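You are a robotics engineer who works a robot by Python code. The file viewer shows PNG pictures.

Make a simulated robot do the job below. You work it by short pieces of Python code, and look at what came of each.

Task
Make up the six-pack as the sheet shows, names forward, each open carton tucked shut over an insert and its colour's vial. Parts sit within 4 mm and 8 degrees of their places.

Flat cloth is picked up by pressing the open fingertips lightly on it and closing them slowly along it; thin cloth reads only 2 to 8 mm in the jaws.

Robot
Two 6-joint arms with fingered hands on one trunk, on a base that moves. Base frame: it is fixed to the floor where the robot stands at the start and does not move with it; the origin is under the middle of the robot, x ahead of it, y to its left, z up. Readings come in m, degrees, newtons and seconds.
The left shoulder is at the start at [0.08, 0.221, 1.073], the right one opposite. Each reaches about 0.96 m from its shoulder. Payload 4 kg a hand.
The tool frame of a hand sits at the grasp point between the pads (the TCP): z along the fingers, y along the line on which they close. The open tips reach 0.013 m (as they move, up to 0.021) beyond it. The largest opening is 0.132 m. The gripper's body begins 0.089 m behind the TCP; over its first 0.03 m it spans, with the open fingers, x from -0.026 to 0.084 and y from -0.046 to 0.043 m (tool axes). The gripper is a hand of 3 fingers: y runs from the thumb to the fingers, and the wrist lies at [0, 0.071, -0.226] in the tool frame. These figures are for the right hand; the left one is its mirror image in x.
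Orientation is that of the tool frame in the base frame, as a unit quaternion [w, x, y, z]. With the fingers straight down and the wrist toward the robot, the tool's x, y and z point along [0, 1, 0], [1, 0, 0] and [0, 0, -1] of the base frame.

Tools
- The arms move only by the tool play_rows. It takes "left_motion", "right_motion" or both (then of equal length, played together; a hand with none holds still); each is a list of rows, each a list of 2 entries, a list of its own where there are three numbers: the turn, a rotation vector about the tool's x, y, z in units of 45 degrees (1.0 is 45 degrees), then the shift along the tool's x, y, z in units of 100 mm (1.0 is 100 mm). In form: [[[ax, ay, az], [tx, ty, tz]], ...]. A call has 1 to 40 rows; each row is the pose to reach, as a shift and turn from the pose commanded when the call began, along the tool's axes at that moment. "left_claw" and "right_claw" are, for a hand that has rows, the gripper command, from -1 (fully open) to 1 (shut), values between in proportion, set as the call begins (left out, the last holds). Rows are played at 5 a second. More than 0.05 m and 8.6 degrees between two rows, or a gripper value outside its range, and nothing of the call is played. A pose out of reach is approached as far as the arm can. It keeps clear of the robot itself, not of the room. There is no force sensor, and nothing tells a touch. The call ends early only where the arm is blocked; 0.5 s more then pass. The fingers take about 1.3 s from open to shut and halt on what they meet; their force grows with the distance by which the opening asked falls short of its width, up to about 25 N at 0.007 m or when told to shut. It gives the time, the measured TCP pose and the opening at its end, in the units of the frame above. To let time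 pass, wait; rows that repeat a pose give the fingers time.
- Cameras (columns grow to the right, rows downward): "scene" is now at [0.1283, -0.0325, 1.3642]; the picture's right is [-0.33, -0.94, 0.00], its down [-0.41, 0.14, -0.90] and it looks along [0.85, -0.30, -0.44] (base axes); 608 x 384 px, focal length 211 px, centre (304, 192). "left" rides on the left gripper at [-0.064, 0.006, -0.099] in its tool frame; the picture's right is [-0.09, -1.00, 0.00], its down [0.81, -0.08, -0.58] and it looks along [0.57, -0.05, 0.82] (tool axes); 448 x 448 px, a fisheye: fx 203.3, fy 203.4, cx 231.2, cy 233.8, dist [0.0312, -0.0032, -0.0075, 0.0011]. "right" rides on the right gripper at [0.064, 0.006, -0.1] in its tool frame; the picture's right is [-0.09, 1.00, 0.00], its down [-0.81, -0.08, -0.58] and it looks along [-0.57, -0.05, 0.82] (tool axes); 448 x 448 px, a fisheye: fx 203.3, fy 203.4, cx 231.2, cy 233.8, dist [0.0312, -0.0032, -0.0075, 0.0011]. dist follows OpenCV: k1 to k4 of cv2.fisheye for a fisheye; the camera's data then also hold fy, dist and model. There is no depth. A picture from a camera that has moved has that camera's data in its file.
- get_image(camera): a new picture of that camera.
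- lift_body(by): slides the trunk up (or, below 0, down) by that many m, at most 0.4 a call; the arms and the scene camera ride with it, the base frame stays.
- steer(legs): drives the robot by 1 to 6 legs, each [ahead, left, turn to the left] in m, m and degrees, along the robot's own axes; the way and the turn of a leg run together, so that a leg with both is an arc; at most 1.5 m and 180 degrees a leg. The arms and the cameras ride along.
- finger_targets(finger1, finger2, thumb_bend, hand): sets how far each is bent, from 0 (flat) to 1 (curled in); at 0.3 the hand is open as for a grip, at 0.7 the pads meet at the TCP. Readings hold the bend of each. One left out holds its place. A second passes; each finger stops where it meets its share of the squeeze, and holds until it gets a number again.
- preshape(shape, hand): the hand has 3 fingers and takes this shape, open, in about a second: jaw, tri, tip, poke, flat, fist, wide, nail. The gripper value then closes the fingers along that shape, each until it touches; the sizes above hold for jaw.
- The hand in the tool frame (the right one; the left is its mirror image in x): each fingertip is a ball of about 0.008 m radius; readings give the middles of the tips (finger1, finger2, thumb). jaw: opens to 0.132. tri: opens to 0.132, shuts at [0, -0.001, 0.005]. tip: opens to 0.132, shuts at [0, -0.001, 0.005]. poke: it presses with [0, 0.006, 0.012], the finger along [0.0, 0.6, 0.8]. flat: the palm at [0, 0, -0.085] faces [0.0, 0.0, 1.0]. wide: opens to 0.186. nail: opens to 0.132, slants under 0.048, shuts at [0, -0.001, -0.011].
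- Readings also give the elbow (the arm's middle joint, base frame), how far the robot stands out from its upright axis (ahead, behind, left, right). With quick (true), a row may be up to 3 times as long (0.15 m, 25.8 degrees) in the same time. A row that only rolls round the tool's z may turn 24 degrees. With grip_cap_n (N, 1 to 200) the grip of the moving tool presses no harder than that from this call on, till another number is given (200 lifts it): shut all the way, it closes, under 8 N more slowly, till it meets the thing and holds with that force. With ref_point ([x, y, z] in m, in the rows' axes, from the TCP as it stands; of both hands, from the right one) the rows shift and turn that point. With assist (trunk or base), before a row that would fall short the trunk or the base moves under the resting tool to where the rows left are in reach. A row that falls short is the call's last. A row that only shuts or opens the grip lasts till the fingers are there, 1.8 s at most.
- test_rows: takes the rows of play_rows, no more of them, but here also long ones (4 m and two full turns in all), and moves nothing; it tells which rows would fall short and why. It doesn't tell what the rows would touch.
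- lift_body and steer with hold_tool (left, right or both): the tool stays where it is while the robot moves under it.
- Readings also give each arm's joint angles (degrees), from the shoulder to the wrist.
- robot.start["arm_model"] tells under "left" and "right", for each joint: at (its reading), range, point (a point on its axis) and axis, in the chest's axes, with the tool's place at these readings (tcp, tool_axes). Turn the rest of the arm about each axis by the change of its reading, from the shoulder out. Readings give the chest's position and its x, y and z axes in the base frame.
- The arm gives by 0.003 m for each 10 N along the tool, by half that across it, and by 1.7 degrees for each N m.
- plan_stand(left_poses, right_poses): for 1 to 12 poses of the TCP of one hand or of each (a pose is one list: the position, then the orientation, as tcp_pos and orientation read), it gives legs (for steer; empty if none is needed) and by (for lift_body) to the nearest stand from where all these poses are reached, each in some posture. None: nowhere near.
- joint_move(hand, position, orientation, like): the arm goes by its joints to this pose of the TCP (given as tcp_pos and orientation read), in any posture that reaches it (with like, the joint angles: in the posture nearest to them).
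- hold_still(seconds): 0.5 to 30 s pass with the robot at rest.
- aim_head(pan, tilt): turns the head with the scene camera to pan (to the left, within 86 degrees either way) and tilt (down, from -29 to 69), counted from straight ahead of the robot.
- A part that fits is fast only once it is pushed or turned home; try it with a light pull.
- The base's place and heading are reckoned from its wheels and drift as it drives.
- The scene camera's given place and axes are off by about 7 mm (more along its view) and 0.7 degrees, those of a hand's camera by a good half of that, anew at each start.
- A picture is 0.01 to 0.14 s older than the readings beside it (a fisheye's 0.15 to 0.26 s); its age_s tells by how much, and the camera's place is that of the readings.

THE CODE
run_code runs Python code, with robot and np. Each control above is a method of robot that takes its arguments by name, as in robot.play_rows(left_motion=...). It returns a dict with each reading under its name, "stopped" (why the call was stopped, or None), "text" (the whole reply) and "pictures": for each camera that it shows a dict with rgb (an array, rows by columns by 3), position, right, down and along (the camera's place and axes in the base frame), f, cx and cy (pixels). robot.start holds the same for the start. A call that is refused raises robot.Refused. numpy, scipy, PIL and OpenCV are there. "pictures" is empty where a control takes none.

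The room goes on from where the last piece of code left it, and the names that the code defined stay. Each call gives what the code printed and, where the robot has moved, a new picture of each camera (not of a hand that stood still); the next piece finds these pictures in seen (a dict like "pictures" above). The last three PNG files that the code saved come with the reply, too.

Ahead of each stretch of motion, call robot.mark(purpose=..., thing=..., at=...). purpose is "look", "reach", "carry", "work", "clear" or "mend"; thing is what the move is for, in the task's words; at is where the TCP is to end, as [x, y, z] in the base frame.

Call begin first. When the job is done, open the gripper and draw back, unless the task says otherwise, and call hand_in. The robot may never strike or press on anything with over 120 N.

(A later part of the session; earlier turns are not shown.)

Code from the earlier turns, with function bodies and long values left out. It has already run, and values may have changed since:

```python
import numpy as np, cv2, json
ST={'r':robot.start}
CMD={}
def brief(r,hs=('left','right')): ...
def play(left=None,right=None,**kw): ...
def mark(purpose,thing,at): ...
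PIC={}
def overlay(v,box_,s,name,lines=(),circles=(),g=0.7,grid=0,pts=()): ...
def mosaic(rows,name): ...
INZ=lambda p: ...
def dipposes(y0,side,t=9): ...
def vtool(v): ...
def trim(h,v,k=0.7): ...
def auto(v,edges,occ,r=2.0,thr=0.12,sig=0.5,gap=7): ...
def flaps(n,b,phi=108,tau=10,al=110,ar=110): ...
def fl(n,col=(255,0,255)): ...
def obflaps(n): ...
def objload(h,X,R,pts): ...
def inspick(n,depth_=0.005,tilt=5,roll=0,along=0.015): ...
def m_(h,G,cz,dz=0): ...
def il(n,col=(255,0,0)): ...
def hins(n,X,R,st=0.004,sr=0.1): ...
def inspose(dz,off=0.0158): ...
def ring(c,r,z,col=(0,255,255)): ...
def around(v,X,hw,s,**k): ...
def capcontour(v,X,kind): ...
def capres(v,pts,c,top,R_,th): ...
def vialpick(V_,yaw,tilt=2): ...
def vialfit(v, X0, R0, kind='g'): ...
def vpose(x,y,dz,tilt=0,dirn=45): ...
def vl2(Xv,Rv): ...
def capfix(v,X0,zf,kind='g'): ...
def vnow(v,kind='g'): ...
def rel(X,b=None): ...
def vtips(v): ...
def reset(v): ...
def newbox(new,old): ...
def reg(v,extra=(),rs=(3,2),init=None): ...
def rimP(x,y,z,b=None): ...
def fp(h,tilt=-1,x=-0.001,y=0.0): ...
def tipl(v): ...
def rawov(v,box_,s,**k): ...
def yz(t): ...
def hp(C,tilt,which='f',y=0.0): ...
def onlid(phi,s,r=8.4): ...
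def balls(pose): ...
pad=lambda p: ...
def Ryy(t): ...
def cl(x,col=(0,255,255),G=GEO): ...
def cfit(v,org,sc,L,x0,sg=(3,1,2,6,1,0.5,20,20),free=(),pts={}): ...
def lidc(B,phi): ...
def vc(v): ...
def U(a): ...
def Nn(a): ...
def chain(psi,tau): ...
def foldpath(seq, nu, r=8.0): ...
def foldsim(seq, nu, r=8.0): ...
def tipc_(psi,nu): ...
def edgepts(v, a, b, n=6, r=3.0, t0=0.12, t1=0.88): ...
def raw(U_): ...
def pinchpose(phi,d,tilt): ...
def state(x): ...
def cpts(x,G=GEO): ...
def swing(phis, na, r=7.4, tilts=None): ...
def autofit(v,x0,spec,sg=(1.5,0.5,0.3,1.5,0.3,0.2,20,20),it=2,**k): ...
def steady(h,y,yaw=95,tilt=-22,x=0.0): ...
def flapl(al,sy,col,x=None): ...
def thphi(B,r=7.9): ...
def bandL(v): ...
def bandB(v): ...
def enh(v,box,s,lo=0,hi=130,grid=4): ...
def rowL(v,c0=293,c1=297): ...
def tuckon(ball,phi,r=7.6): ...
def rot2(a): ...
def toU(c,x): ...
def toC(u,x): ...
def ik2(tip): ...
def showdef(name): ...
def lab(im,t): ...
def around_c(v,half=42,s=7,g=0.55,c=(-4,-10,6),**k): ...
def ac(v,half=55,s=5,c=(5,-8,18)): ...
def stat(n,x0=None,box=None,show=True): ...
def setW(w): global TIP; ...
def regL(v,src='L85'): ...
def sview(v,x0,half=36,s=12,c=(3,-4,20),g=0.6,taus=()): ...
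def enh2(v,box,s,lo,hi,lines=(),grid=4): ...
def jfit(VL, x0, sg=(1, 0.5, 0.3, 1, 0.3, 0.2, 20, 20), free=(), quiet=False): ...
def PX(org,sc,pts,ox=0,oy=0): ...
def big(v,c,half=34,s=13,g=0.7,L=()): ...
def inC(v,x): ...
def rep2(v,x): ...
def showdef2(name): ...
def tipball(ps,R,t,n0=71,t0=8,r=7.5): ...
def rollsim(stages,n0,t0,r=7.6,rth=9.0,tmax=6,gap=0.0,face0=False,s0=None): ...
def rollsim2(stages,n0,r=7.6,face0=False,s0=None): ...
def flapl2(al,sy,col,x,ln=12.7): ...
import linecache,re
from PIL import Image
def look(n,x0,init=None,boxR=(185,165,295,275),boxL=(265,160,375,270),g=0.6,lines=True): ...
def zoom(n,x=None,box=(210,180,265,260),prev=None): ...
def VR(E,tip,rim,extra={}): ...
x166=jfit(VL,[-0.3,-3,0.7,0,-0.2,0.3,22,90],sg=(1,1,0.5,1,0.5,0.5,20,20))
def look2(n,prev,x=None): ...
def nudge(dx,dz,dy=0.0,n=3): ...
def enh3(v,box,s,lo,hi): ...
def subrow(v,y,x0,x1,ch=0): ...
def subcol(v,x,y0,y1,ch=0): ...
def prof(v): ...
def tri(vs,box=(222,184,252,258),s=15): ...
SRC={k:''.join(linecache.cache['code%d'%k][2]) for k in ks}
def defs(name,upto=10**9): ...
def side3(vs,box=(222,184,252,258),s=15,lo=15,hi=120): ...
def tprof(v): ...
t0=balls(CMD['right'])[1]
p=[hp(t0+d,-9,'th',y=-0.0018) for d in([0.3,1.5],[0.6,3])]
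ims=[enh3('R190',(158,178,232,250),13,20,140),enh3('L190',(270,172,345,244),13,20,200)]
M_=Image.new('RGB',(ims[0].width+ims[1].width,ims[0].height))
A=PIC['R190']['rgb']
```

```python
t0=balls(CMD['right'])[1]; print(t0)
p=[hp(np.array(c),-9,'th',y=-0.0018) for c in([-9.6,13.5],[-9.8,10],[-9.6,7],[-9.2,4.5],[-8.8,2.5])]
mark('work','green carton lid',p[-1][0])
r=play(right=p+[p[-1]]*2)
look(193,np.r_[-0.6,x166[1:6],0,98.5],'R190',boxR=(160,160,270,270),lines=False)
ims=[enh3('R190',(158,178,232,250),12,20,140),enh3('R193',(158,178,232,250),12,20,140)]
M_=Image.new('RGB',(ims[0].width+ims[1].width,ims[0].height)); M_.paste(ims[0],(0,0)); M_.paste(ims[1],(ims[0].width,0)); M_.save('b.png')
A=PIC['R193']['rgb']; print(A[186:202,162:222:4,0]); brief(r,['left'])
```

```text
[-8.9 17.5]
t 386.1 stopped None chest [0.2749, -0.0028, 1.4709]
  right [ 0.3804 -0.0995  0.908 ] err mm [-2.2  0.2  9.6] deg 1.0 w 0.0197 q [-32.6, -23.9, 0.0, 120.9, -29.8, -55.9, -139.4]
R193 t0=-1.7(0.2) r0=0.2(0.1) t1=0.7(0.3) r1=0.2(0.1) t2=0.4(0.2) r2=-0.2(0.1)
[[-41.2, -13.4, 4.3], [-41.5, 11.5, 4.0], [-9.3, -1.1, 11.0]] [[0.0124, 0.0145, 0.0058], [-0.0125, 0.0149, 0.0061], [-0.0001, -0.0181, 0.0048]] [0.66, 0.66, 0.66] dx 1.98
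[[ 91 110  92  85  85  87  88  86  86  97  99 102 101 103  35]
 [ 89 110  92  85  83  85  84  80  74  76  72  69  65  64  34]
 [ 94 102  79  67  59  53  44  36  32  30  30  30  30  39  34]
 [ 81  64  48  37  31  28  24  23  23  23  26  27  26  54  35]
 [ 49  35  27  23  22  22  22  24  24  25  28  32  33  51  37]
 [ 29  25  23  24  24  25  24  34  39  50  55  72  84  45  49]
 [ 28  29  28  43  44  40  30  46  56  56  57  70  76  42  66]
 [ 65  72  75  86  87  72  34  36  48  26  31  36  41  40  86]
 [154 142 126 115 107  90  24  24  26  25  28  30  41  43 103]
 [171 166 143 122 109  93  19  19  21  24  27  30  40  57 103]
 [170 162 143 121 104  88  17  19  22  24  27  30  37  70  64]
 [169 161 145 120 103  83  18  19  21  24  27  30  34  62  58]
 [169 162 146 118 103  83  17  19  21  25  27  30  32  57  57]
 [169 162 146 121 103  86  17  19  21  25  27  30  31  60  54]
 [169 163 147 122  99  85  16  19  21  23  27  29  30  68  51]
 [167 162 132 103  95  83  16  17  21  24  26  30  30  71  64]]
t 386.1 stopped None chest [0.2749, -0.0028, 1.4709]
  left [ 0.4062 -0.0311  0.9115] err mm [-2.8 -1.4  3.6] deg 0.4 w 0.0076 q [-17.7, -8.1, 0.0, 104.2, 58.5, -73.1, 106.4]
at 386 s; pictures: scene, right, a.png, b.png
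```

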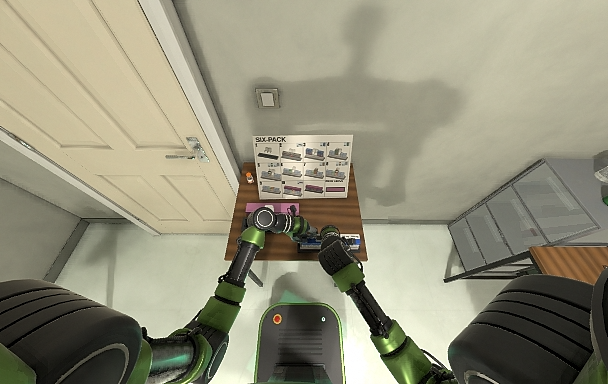

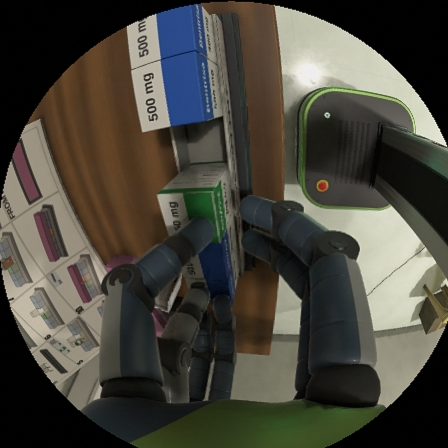

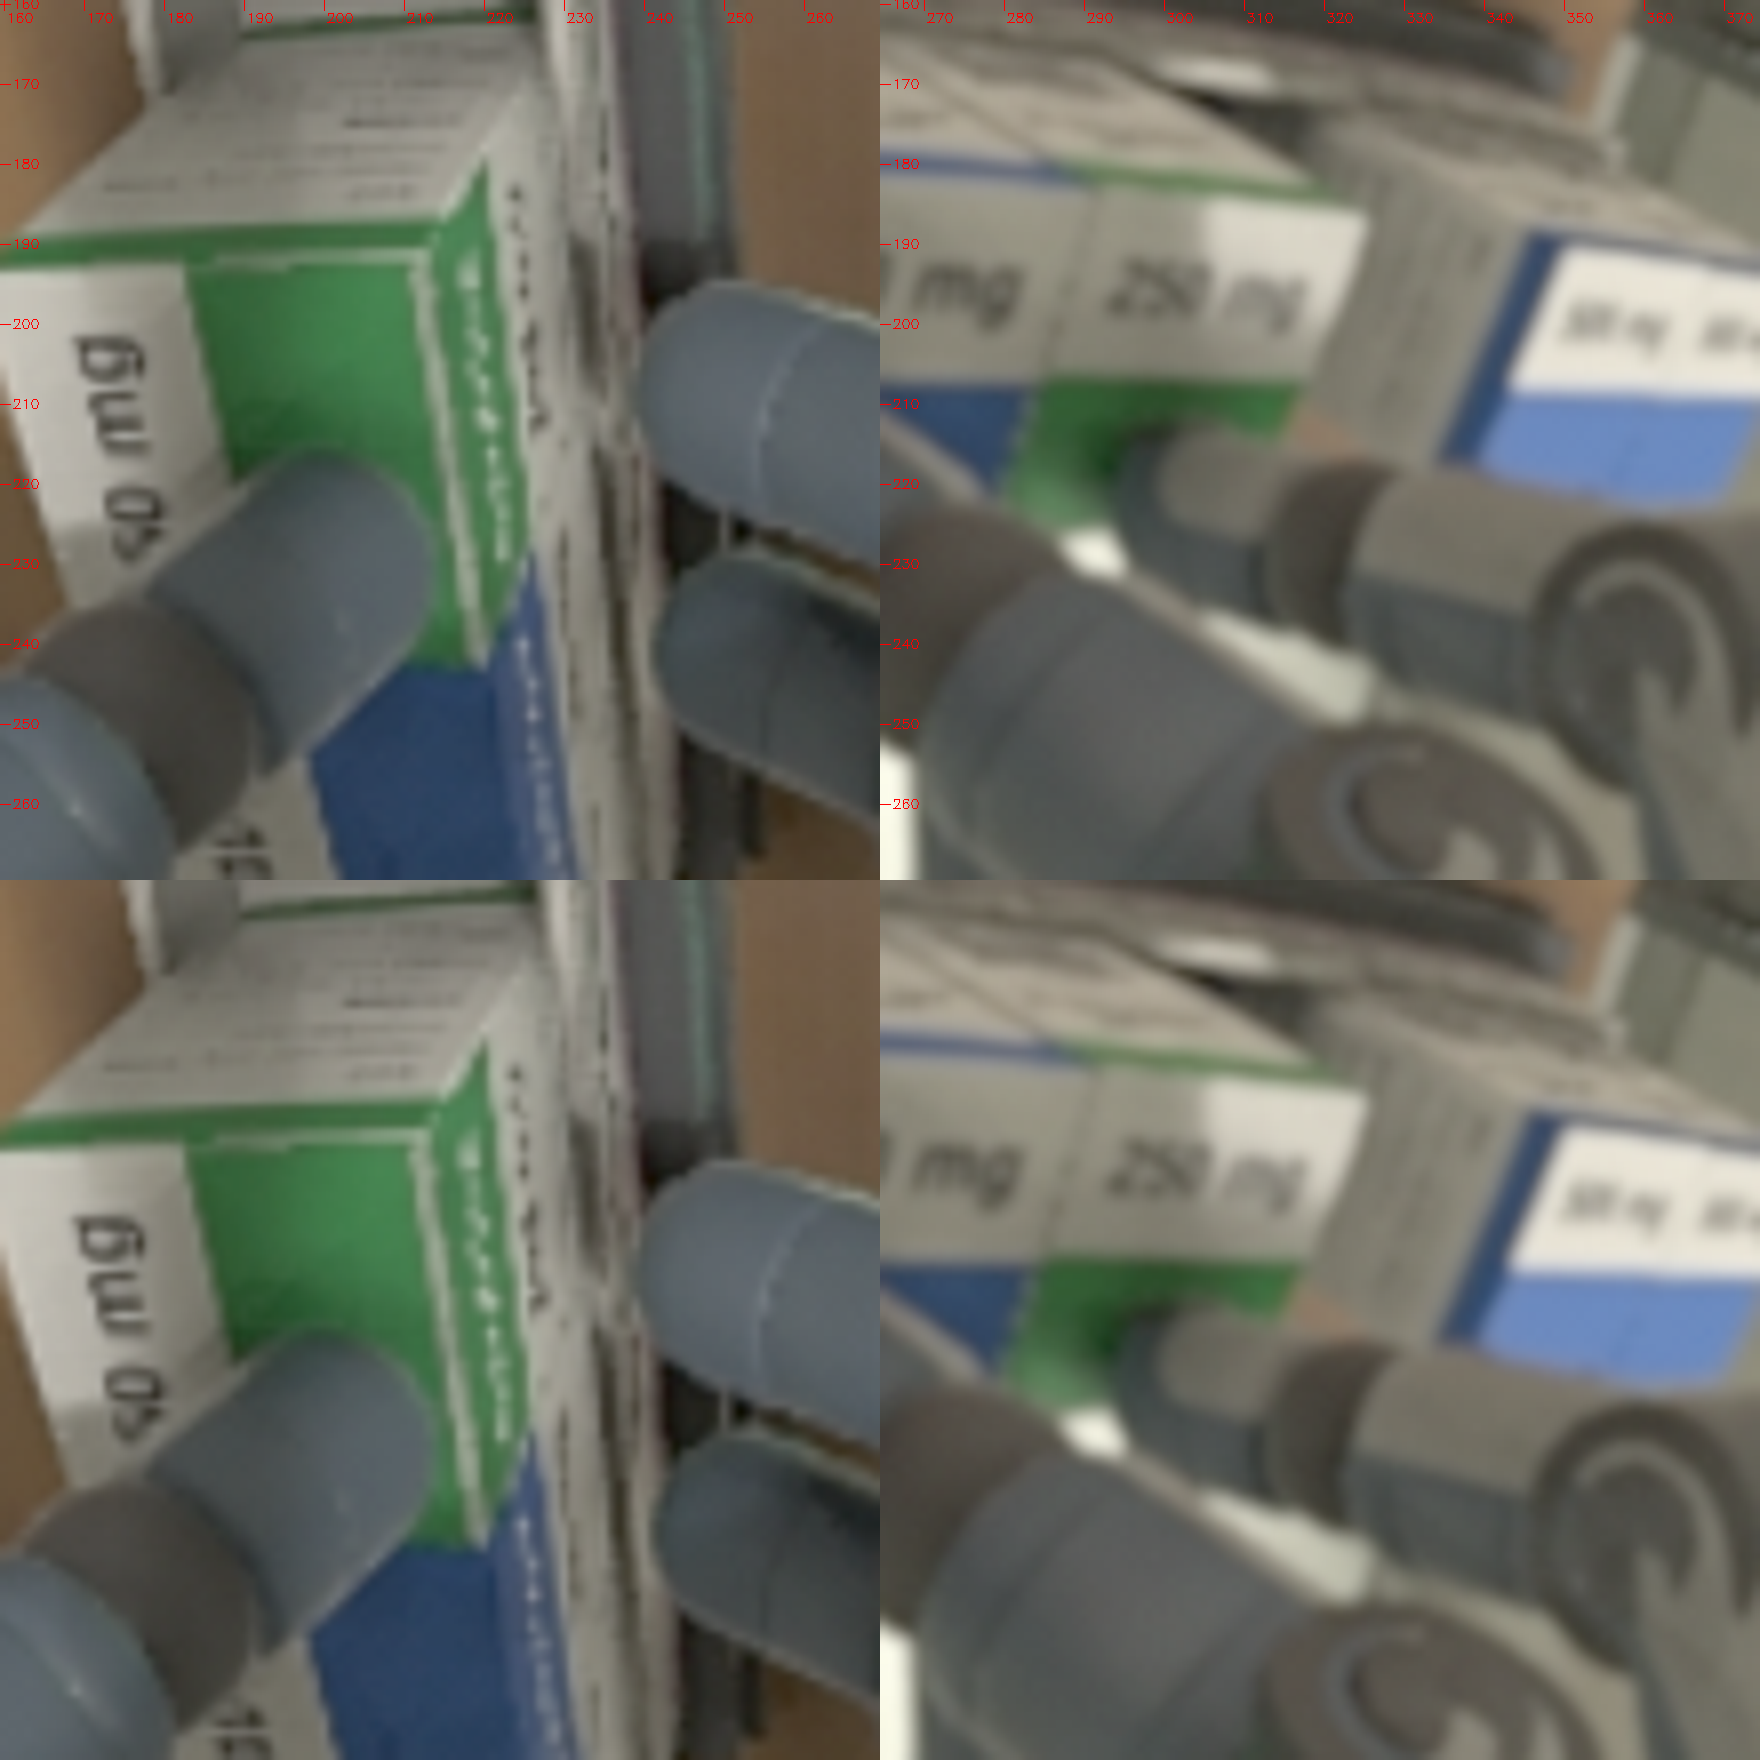

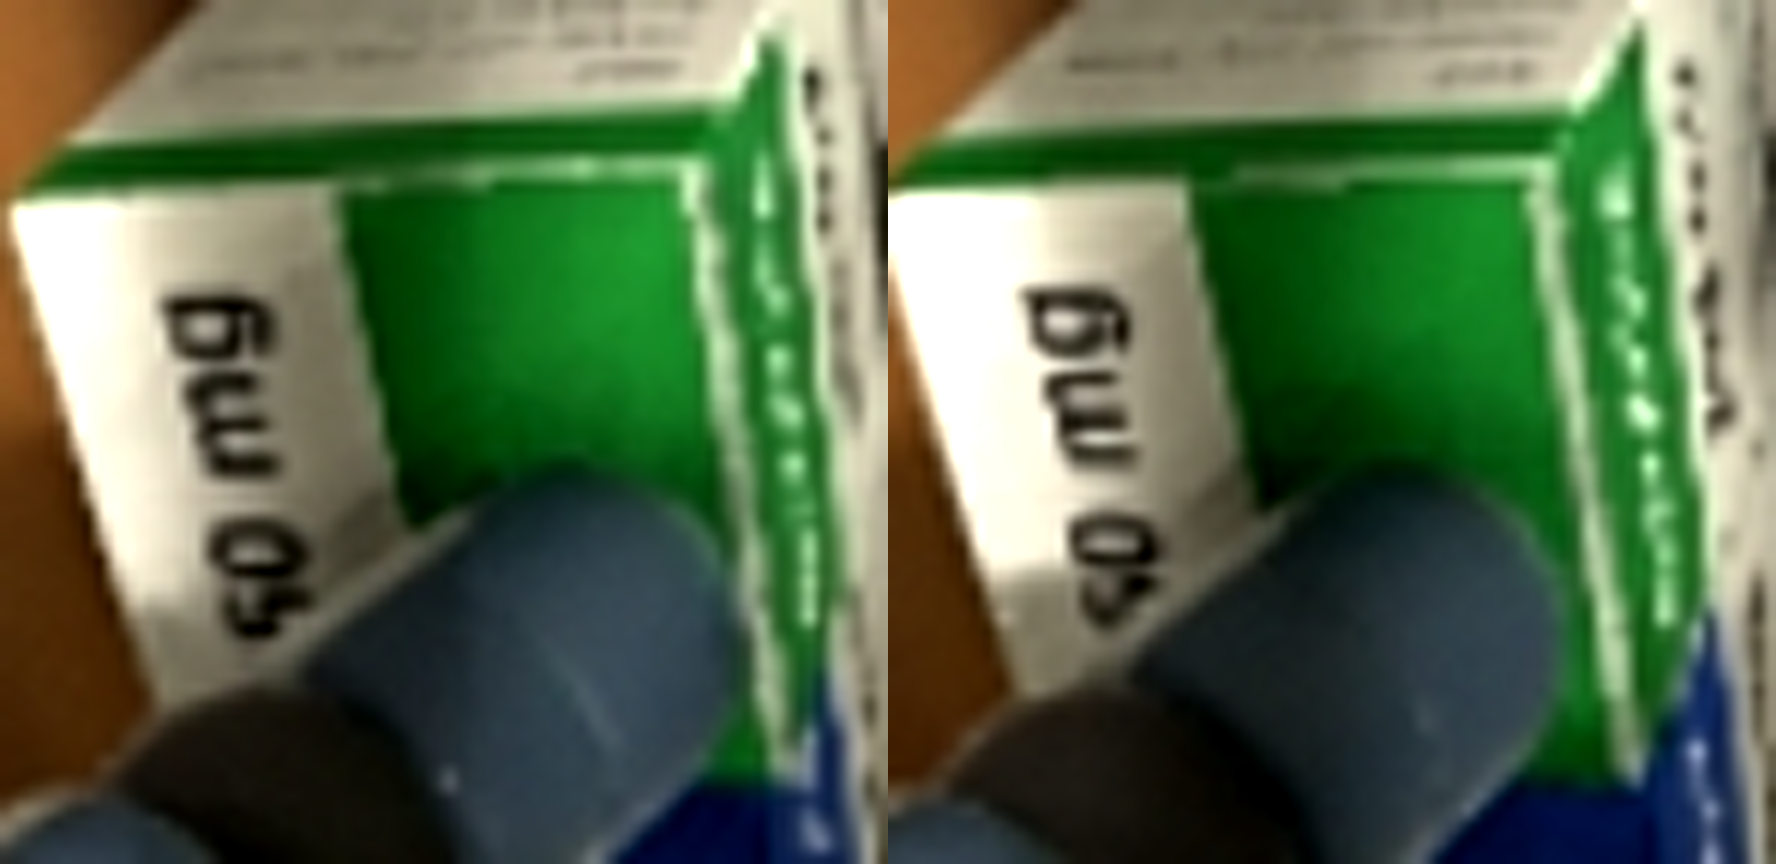

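```python
p=[hp(np.array(c),-9,'th',y=-0.0018) for c in([-9.2,5],[-9.5,7.2])]
mark('work','green carton lid',p[-1][0])
r=play(right=p)
for i in range(2): r=robot.hold_still(seconds=30); ST['r']=r
brief(r,['right'])
p=[hp(np.array(c),-9,'th',y=-0.0018) for c in([-9.5,10],[-9.5,12.5],[-9.5,14.5])]
mark('clear','green carton lid',p[-1][0])
r=play(right=p+[p[-1]]*2)
look(194,np.r_[-0.6,x166[1:6],0,98.5],'R191',boxR=(160,160,270,270),lines=False)
```

```text
t 387.1 stopped None chest [0.2768, -0.0044, 1.4715]
  right [ 0.3817 -0.0995  0.9092] err mm [-0.2  0.2  6.1] deg 0.6 w 0.0205 q [-32.6, -23.7, 0.0, 121.1, -29.5, -56.7, -139.8]
t 447.1 stopped None chest [0.2776, -0.0046, 1.4706]
  right [ 0.3798 -0.0993  0.9055] err mm [-2.1  0.4  2.4] deg 0.2 w 0.0155 q [-32.5, -23.6, 0.0, 120.7, -29.3, -56.6, -139.9]
t 448.5 stopped None chest [0.2777, -0.0044, 1.4708]
  right [ 0.3812 -0.1003  0.9119] err mm [-0.8 -0.6  1.5] deg 0.2 w 0.0187 q [-32.2, -23.4, 0.0, 121.8, -28.6, -57.7, -141.0]
R194 t0=-2.6(0.2) r0=0.1(0.1) t1=0.6(0.3) r1=0.3(0.1) t2=0.5(0.2) r2=-0.0(0.1)
[[-39.4, -14.2, 9.8], [-39.6, 10.7, 9.5], [-8.4, -1.9, 15.9]] [[0.0124, 0.0145, 0.0058], [-0.0125, 0.0149, 0.0061], [-0.0001, -0.017, 0.0046]] [0.66, 0.66, 0.66] dx -0.9
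at 449 s; pictures: scene, right, a.png
```

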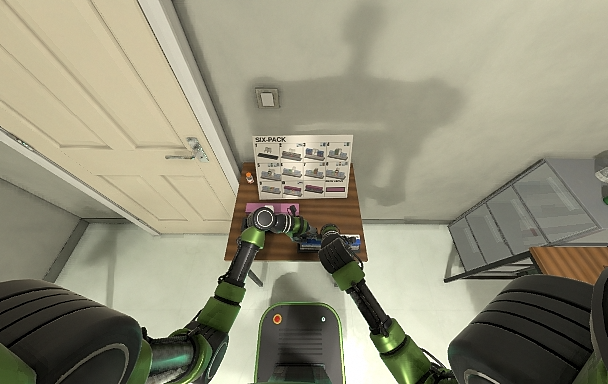

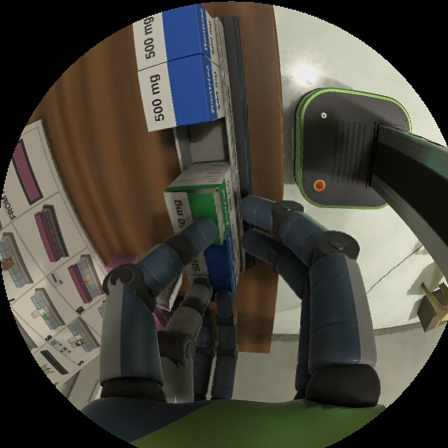

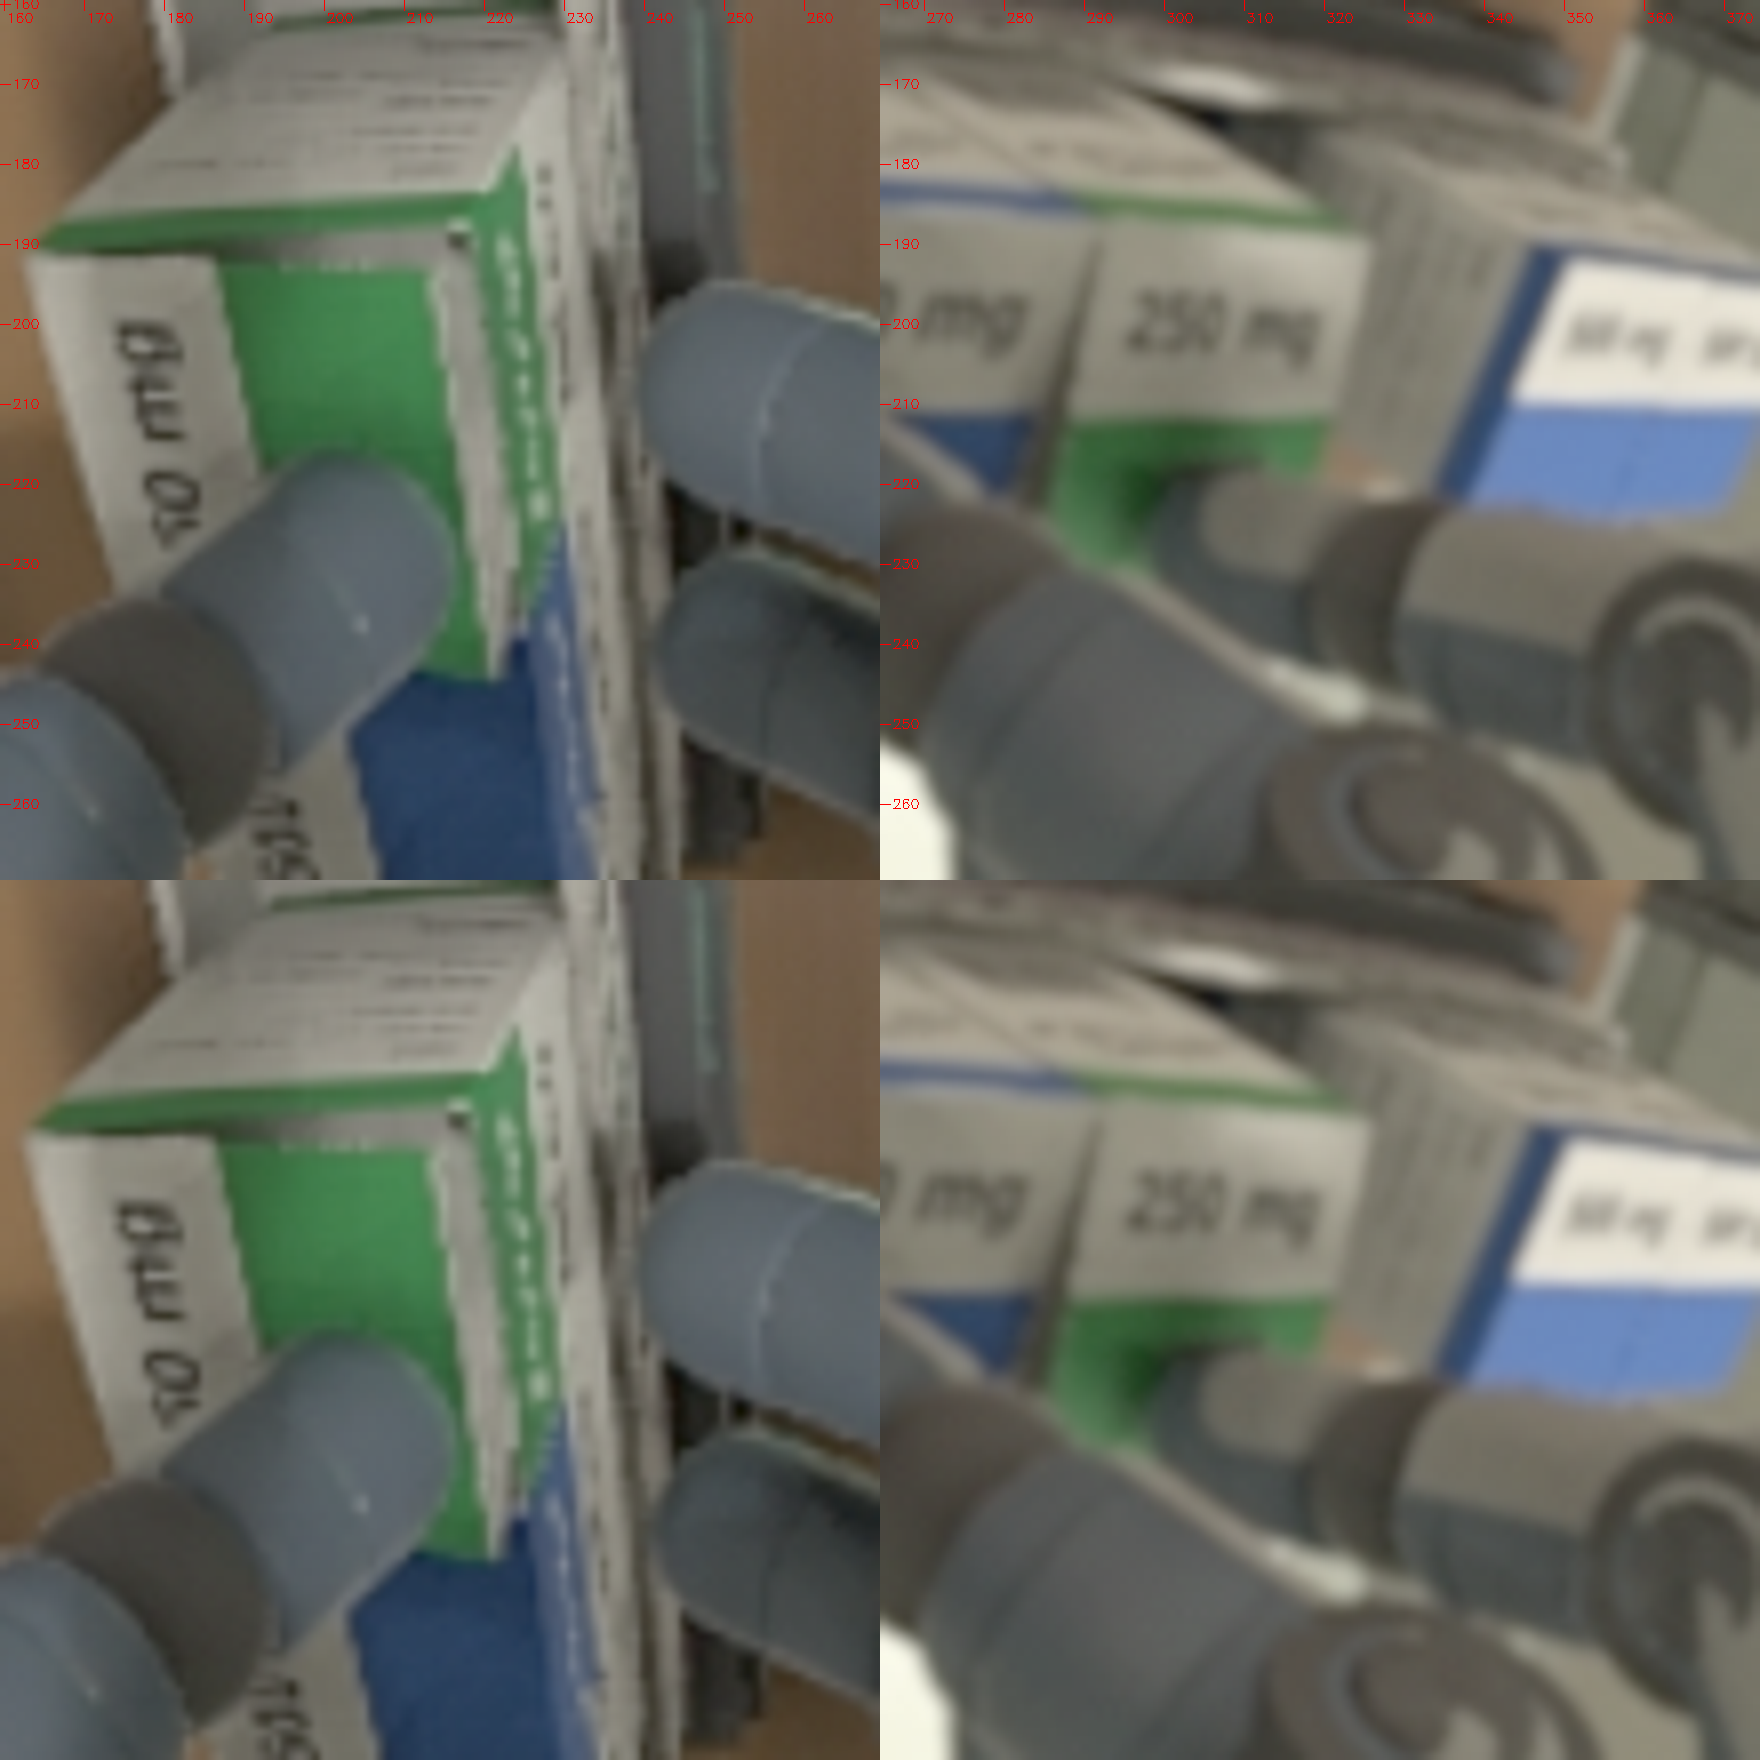

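```python
p=[hp(np.array(c),-9,'th',y=-0.0018) for c in([-9,19],[-7.5,24],[-5,29],[-2,33],[1,36])]
mark('clear','green carton lid',p[-1][0])
r=play(right=p+[p[-1]]*2)
look(195,np.r_[-0.9,-3,0.8,0,0,0,38,98.5],'R163',boxR=(170,150,280,260))
```

```text
t 450.2 stopped None chest [0.2777, -0.0044, 1.4708]
  right [ 0.3919 -0.1006  0.9332] err mm [-0.6 -0.9  1.3] deg 0.2 w 0.0191 q [-30.9, -21.8, 0.0, 124.2, -26.6, -60.6, -144.5]
R195 t0=-2.1(0.3) r0=-0.3(0.1) t1=-1.2(0.3) r1=0.1(0.1) t2=0.4(0.2) r2=-0.3(0.1)
[[-29.0, -14.1, 30.9], [-29.3, 10.8, 30.7], [1.9, -1.8, 37.3]] [[0.0124, 0.0145, 0.0058], [-0.0125, 0.0149, 0.0061], [-0.0001, -0.017, 0.0046]] [0.66, 0.66, 0.66] dx -0.99
at 450 s; pictures: scene, right, a.png
```

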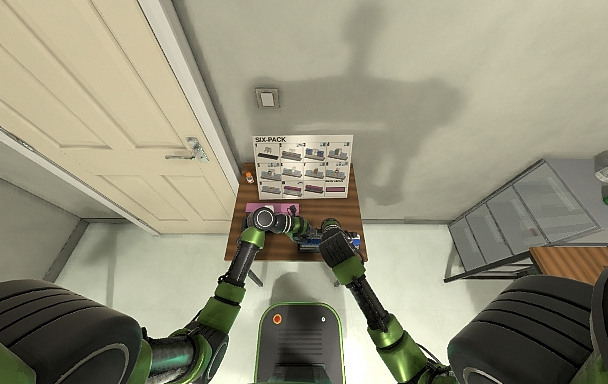

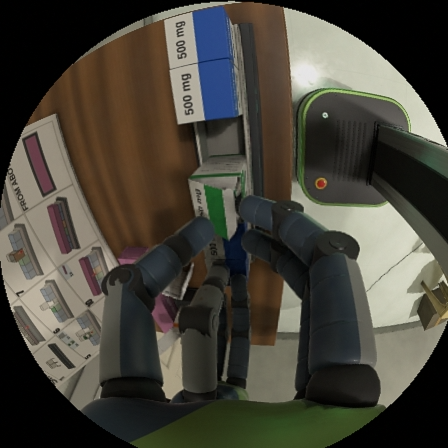

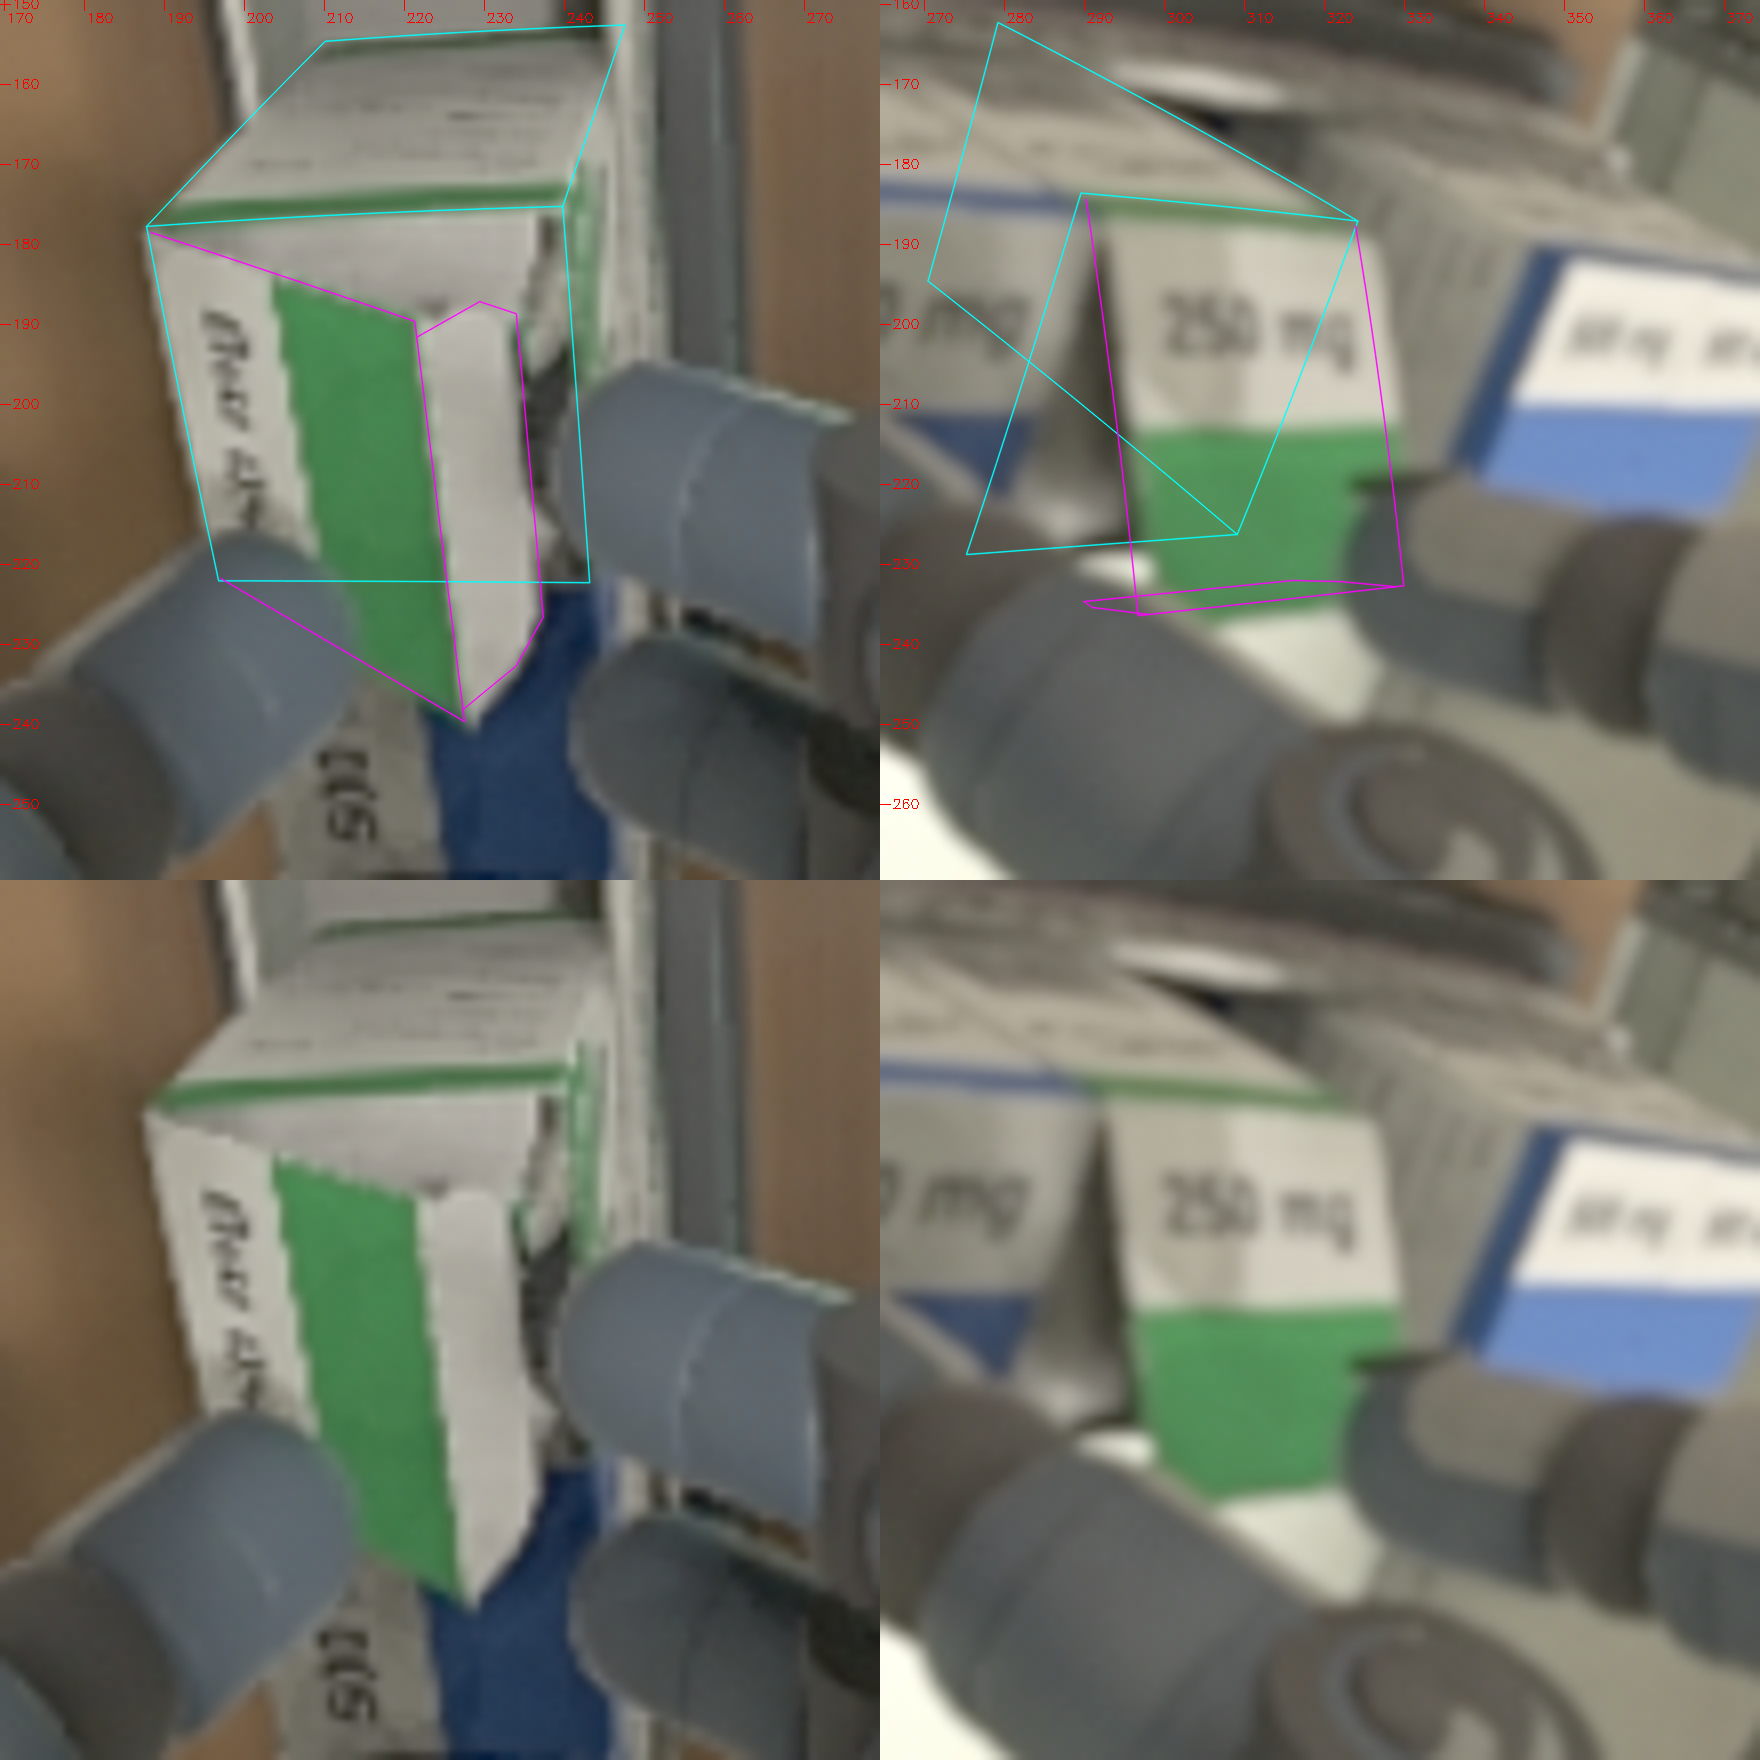

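```python
for k in range(216,252):
    s=SRC[k]
    L_=[l[:190] for l in s.split('\n') if l and (re.search(r'play\(|grip\(|finger_targets|W_=|seq=|shots?\(|x\d\d\d.*fit|^x0=|pl=',l)) and not l.startswith('    ')]
    if L_: print('---',k); print('\n'.join(L_))
```

```text
--- 216
r=play(right=p+[p[-1]],right_claw=claw(0.026))
shots(114); reg('R114',rs=(3,2,1.5))
x0=[-0.5,-0.8,0.6,0,0,0,34,40]
--- 218
W_=[((0.5,20),-10),((2,16.8),-4),((3.5,14),1.5),((5.5,12),6),((7.5,11.6),7)]
--- 219
W_=[((0,20),-10),((0.7,16.8),-4),((1.3,14),2),((1.8,12),6),((2,11.1),7.5)]
r=play(right=p)
r=robot.finger_targets(finger1=0.695,finger2=0.695,hand='right'); ST['r']=r; brief(r,['right'])
shots(115); reg('R115',rs=(3,2,1.5))
x0=[0,-0.8,0.6,0,0,0,6,0]
--- 220
W_=[((-27.2,12.3),2),((-27,9.3),-4),((-27.2,6.3),-10),((-27.5,3.3),-15.5),((-27.7,0.8),-20)]
r=play(right=p+[p[-1]])
shots(116); reg('R116',rs=(3,2,1.5))
x0=[0,-0.8,0.6,0,0,0,5,65]
--- 222
W_=[((-28.3,4.5),-14),((-30.3,7.3),-8.5),((-31,5),-12.5),((-30.8,2),-17.5),((-30.2,-0.8),-22.5),((-29.2,-2.8),-26)]
r=play(right=p+[p[-1]])
shots(117); reg('R117',rs=(3,2,1.5))
x0=[0,-0.8,0.6,0,0,0,5,65]
--- 224
W_=[((-29.5,1),-20),((-30,5.5),-12),((-30.8,9.5),-4.5),((-32.3,12),0.5),((-34.3,12),0.5)]
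r=play(right=p+[p[-1]])
shots(118); reg('R118',rs=(3,2,1.5))
x0=[0,-0.8,0.6,0,0,0,4,0]
--- 225
W_=[((-34,9.7),-3.5),((-34.7,7.3),-8),((-34.9,4.8),-12.5)]
r=play(right=p+[p[-1]])
shots(119); reg('R119',rs=(3,2,1.5))
x0=[0,-0.8,0.6,0,0,0,2,22]
--- 226
W_=[((-36.5,8.5),-5.5,0.3),((-34,11.5),0,0.6),((-32.2,11),-1,0),((-32,8),-6,-1),((-32.2,5),-11.5,-1.5),((-32.2,3),-15.3,-1.6)]
r=play(right=p+[p[-1]])
shots(120); reg('R120',rs=(3,2,1.5))
x0=[0,-0.8,0.6,0,0,0,2,25]
--- 237
W_=[((-30.5,0.8),-18),((-30.2,-1.2),-21)]
r=play(right=p+[p[-1]])
--- 238
r=play(right=p)
r=play(right=p,right_claw=claw(0.04))
--- 241
r=play(right=rows,right_claw=claw(0.016),grip_cap_n=10)
shots(123); reg('R123',init='R68'); print(PIC['R123']['tips'],rel(vtips('R123')),rel(vtool('R123')[0]),rel(g[0]), rel(vtips('R68')), rel(vtool('R68')[0]))
--- 242
r=grip('right',1.0,cap=4)
shots(124); reg('R124',init='R69'); print(PIC['R124']['tips'],rel(vtips('R124')))
--- 243
r=play(right=rows,right_claw=claw(0.06),grip_cap_n=200)
shots(125); reg('R125',init='R70'); print(PIC['R125']['tips'],rel(vtips('R125')))
x0=[0,0,0,0,0,0,106.5,33]
--- 244
x0=[0,-0.8,0,0,0,0,98,35]; P=cpts(x0)[0]; v='R125'
--- 245
x124,B=cfit('R124',(190,150),6,{'BRT-FRT':[(500,153),(650,160),(790,166)],'hR-eR':[(420,167),(300,212),(200,254)],'eL-eR':[(186,280),(190,340)],'tL-tR':[(196,380),(204,455)]},[0,-0.8,0,0,0,0
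x125,B=cfit('R125',(175,160),10,{'BRT-FRT':[(300,96),(500,76),(690,58)],'hR-eR':[(230,140),(180,215),(140,268)],'eL-eR':[(140,350),(180,540),(210,680)],'tL-tR':[(195,430),(235,620),(268,770)
--- 247
seq=[(psi,34,0),(psi+0.7,50,0),(psi+2,68,0),(psi+3.5,86,0),(psi+5,103,0),(psi+6.5,118,0)]
r=play(right=rows)
shots(126); reg('R126',init='R71'); regL('L126','L125'); print(rel(vtips('R126')))
x0=[0,-0.8,0,0,0,0,FS[-1][2],88]
--- 249
r=play(right=[hp(c0+[0,2],0,'th',y=-0.001),hp(c0+[0,4.5],0,'th',y=-0.001)])
shots(127); reg('R127',init='R126'); regL('L127','L125'); print(rel(vtips('R127')),r['right_fingertips'])
--- 250
r=play(right=rows)
r=robot.finger_targets(finger1=0.32,hand='right'); ST['r']=r; print(r['right_fingertips'],r['right_bend'])
shots(128); reg('R128',rs=(3,2,1.5)); regL('L128','L125'); print(rel(vtips('R128')))
x0=[0,-0.8,0,0,0,0,95,80]
--- 251
for fr_ in((),('tl','tw')): x128=jfit(VL,[0,-0.8,0,0,0,0,96,90],free=fr_)
at 450 s; pictures: none, as the robot has not moved
```

```python
print(SRC[247]); print(SRC[250][:900])
mosaic([[overlay('R124',(170,150,290,290),5,None,g=0.7),overlay('R125',(150,150,270,290),5,None,g=0.7),overlay('R126',(130,150,250,290),5,None,g=0.7)],
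        [overlay('R127',(130,150,250,290),5,None,g=0.7),overlay('R128',(130,150,250,290),5,None,g=0.7),overlay('R73',(140,150,260,290),5,None,g=0.7)]],'a.png')
mosaic([[overlay(v,(265,160,400,290),4.4,None,g=0.7) for v in('L124','L125','L126')],[overlay(v,(265,160,400,290),4.4,None,g=0.7) for v in('L127','L128','L123')]],'b.png')
```

```text
trim('right','R125',0.6)
print(balls(CMD['right']))
E,Tp,psi=state(x125)
seq=[(psi,34,0),(psi+0.7,50,0),(psi+2,68,0),(psi+3.5,86,0),(psi+5,103,0),(psi+6.5,118,0)]
FS=foldsim(seq,8,7.5)
for o_,s_ in zip(FS,seq): print(np.round(s_),np.round(o_[0],1),round(o_[2]),round(o_[3],1),round(np.linalg.norm(o_[0]-H0),1))
rows=[hp([29,61],0,'th',y=-0.001),hp([21,60],0,'th',y=-0.001),hp([19,57.5],0,'th',y=-0.001)]+[hp(c,t,'th',y=-0.001) for c,t,_,_ in FS]
mark('mend','tuck flap of the green carton',rows[-1][0])
r=play(right=rows)
shots(126); reg('R126',init='R71'); regL('L126','L125'); print(rel(vtips('R126')))
x0=[0,-0.8,0,0,0,0,FS[-1][2],88]
a=overlay('R126',(145,160,245,260),9,None,lines=cl(x0),g=0.8,grid=10); b=overlay('L126',(280,150,380,250),9,None,g=0.7,lines=cl(x0),grid=10)
mosaic([[a,b]],'a.png')

wp=[hp((23.5,52),-2,'th',y=-0.001),hp((27,57),-5,'th',y=-0.001),hp((41,58),-10,'th',y=-0.002),hp((58,46),-11,'th',y=-0.003),hp((-2,19),-5,'f',y=-0.0053)]
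rows=path(CMD['right'],wp,step=0.012,astep=5,blend=0.4)
for q in rows: print(balls(q),end='; ')
clear('right',rows,w=0.06,skip=[k for k in OB if k.startswith(CUR)])
mark('mend','side flaps of the green carton',rows[-1][0])
r=play(right=rows)
r=robot.finger_targets(finger1=0.32,hand='right'); ST['r']=r; print(r['right_fingertips'],r['right_bend'])
shots(128); reg('R128',rs=(3,2,1.5)); regL('L128','L125'); print(rel(vtips('R128')))
x0=[0,-0.8,0,0,0,0,95,80]
a=overlay('R128',(195,155,305,275),8,None,lines=cl(x0),g=0.7,grid=10); b=overlay('L128',(265,160,375,270),8,None,g=0.7,lines=cl(x0),grid=10)
mosaic([[a,b]],'a.png')
at 450 s; pictures: a.png, b.png
```

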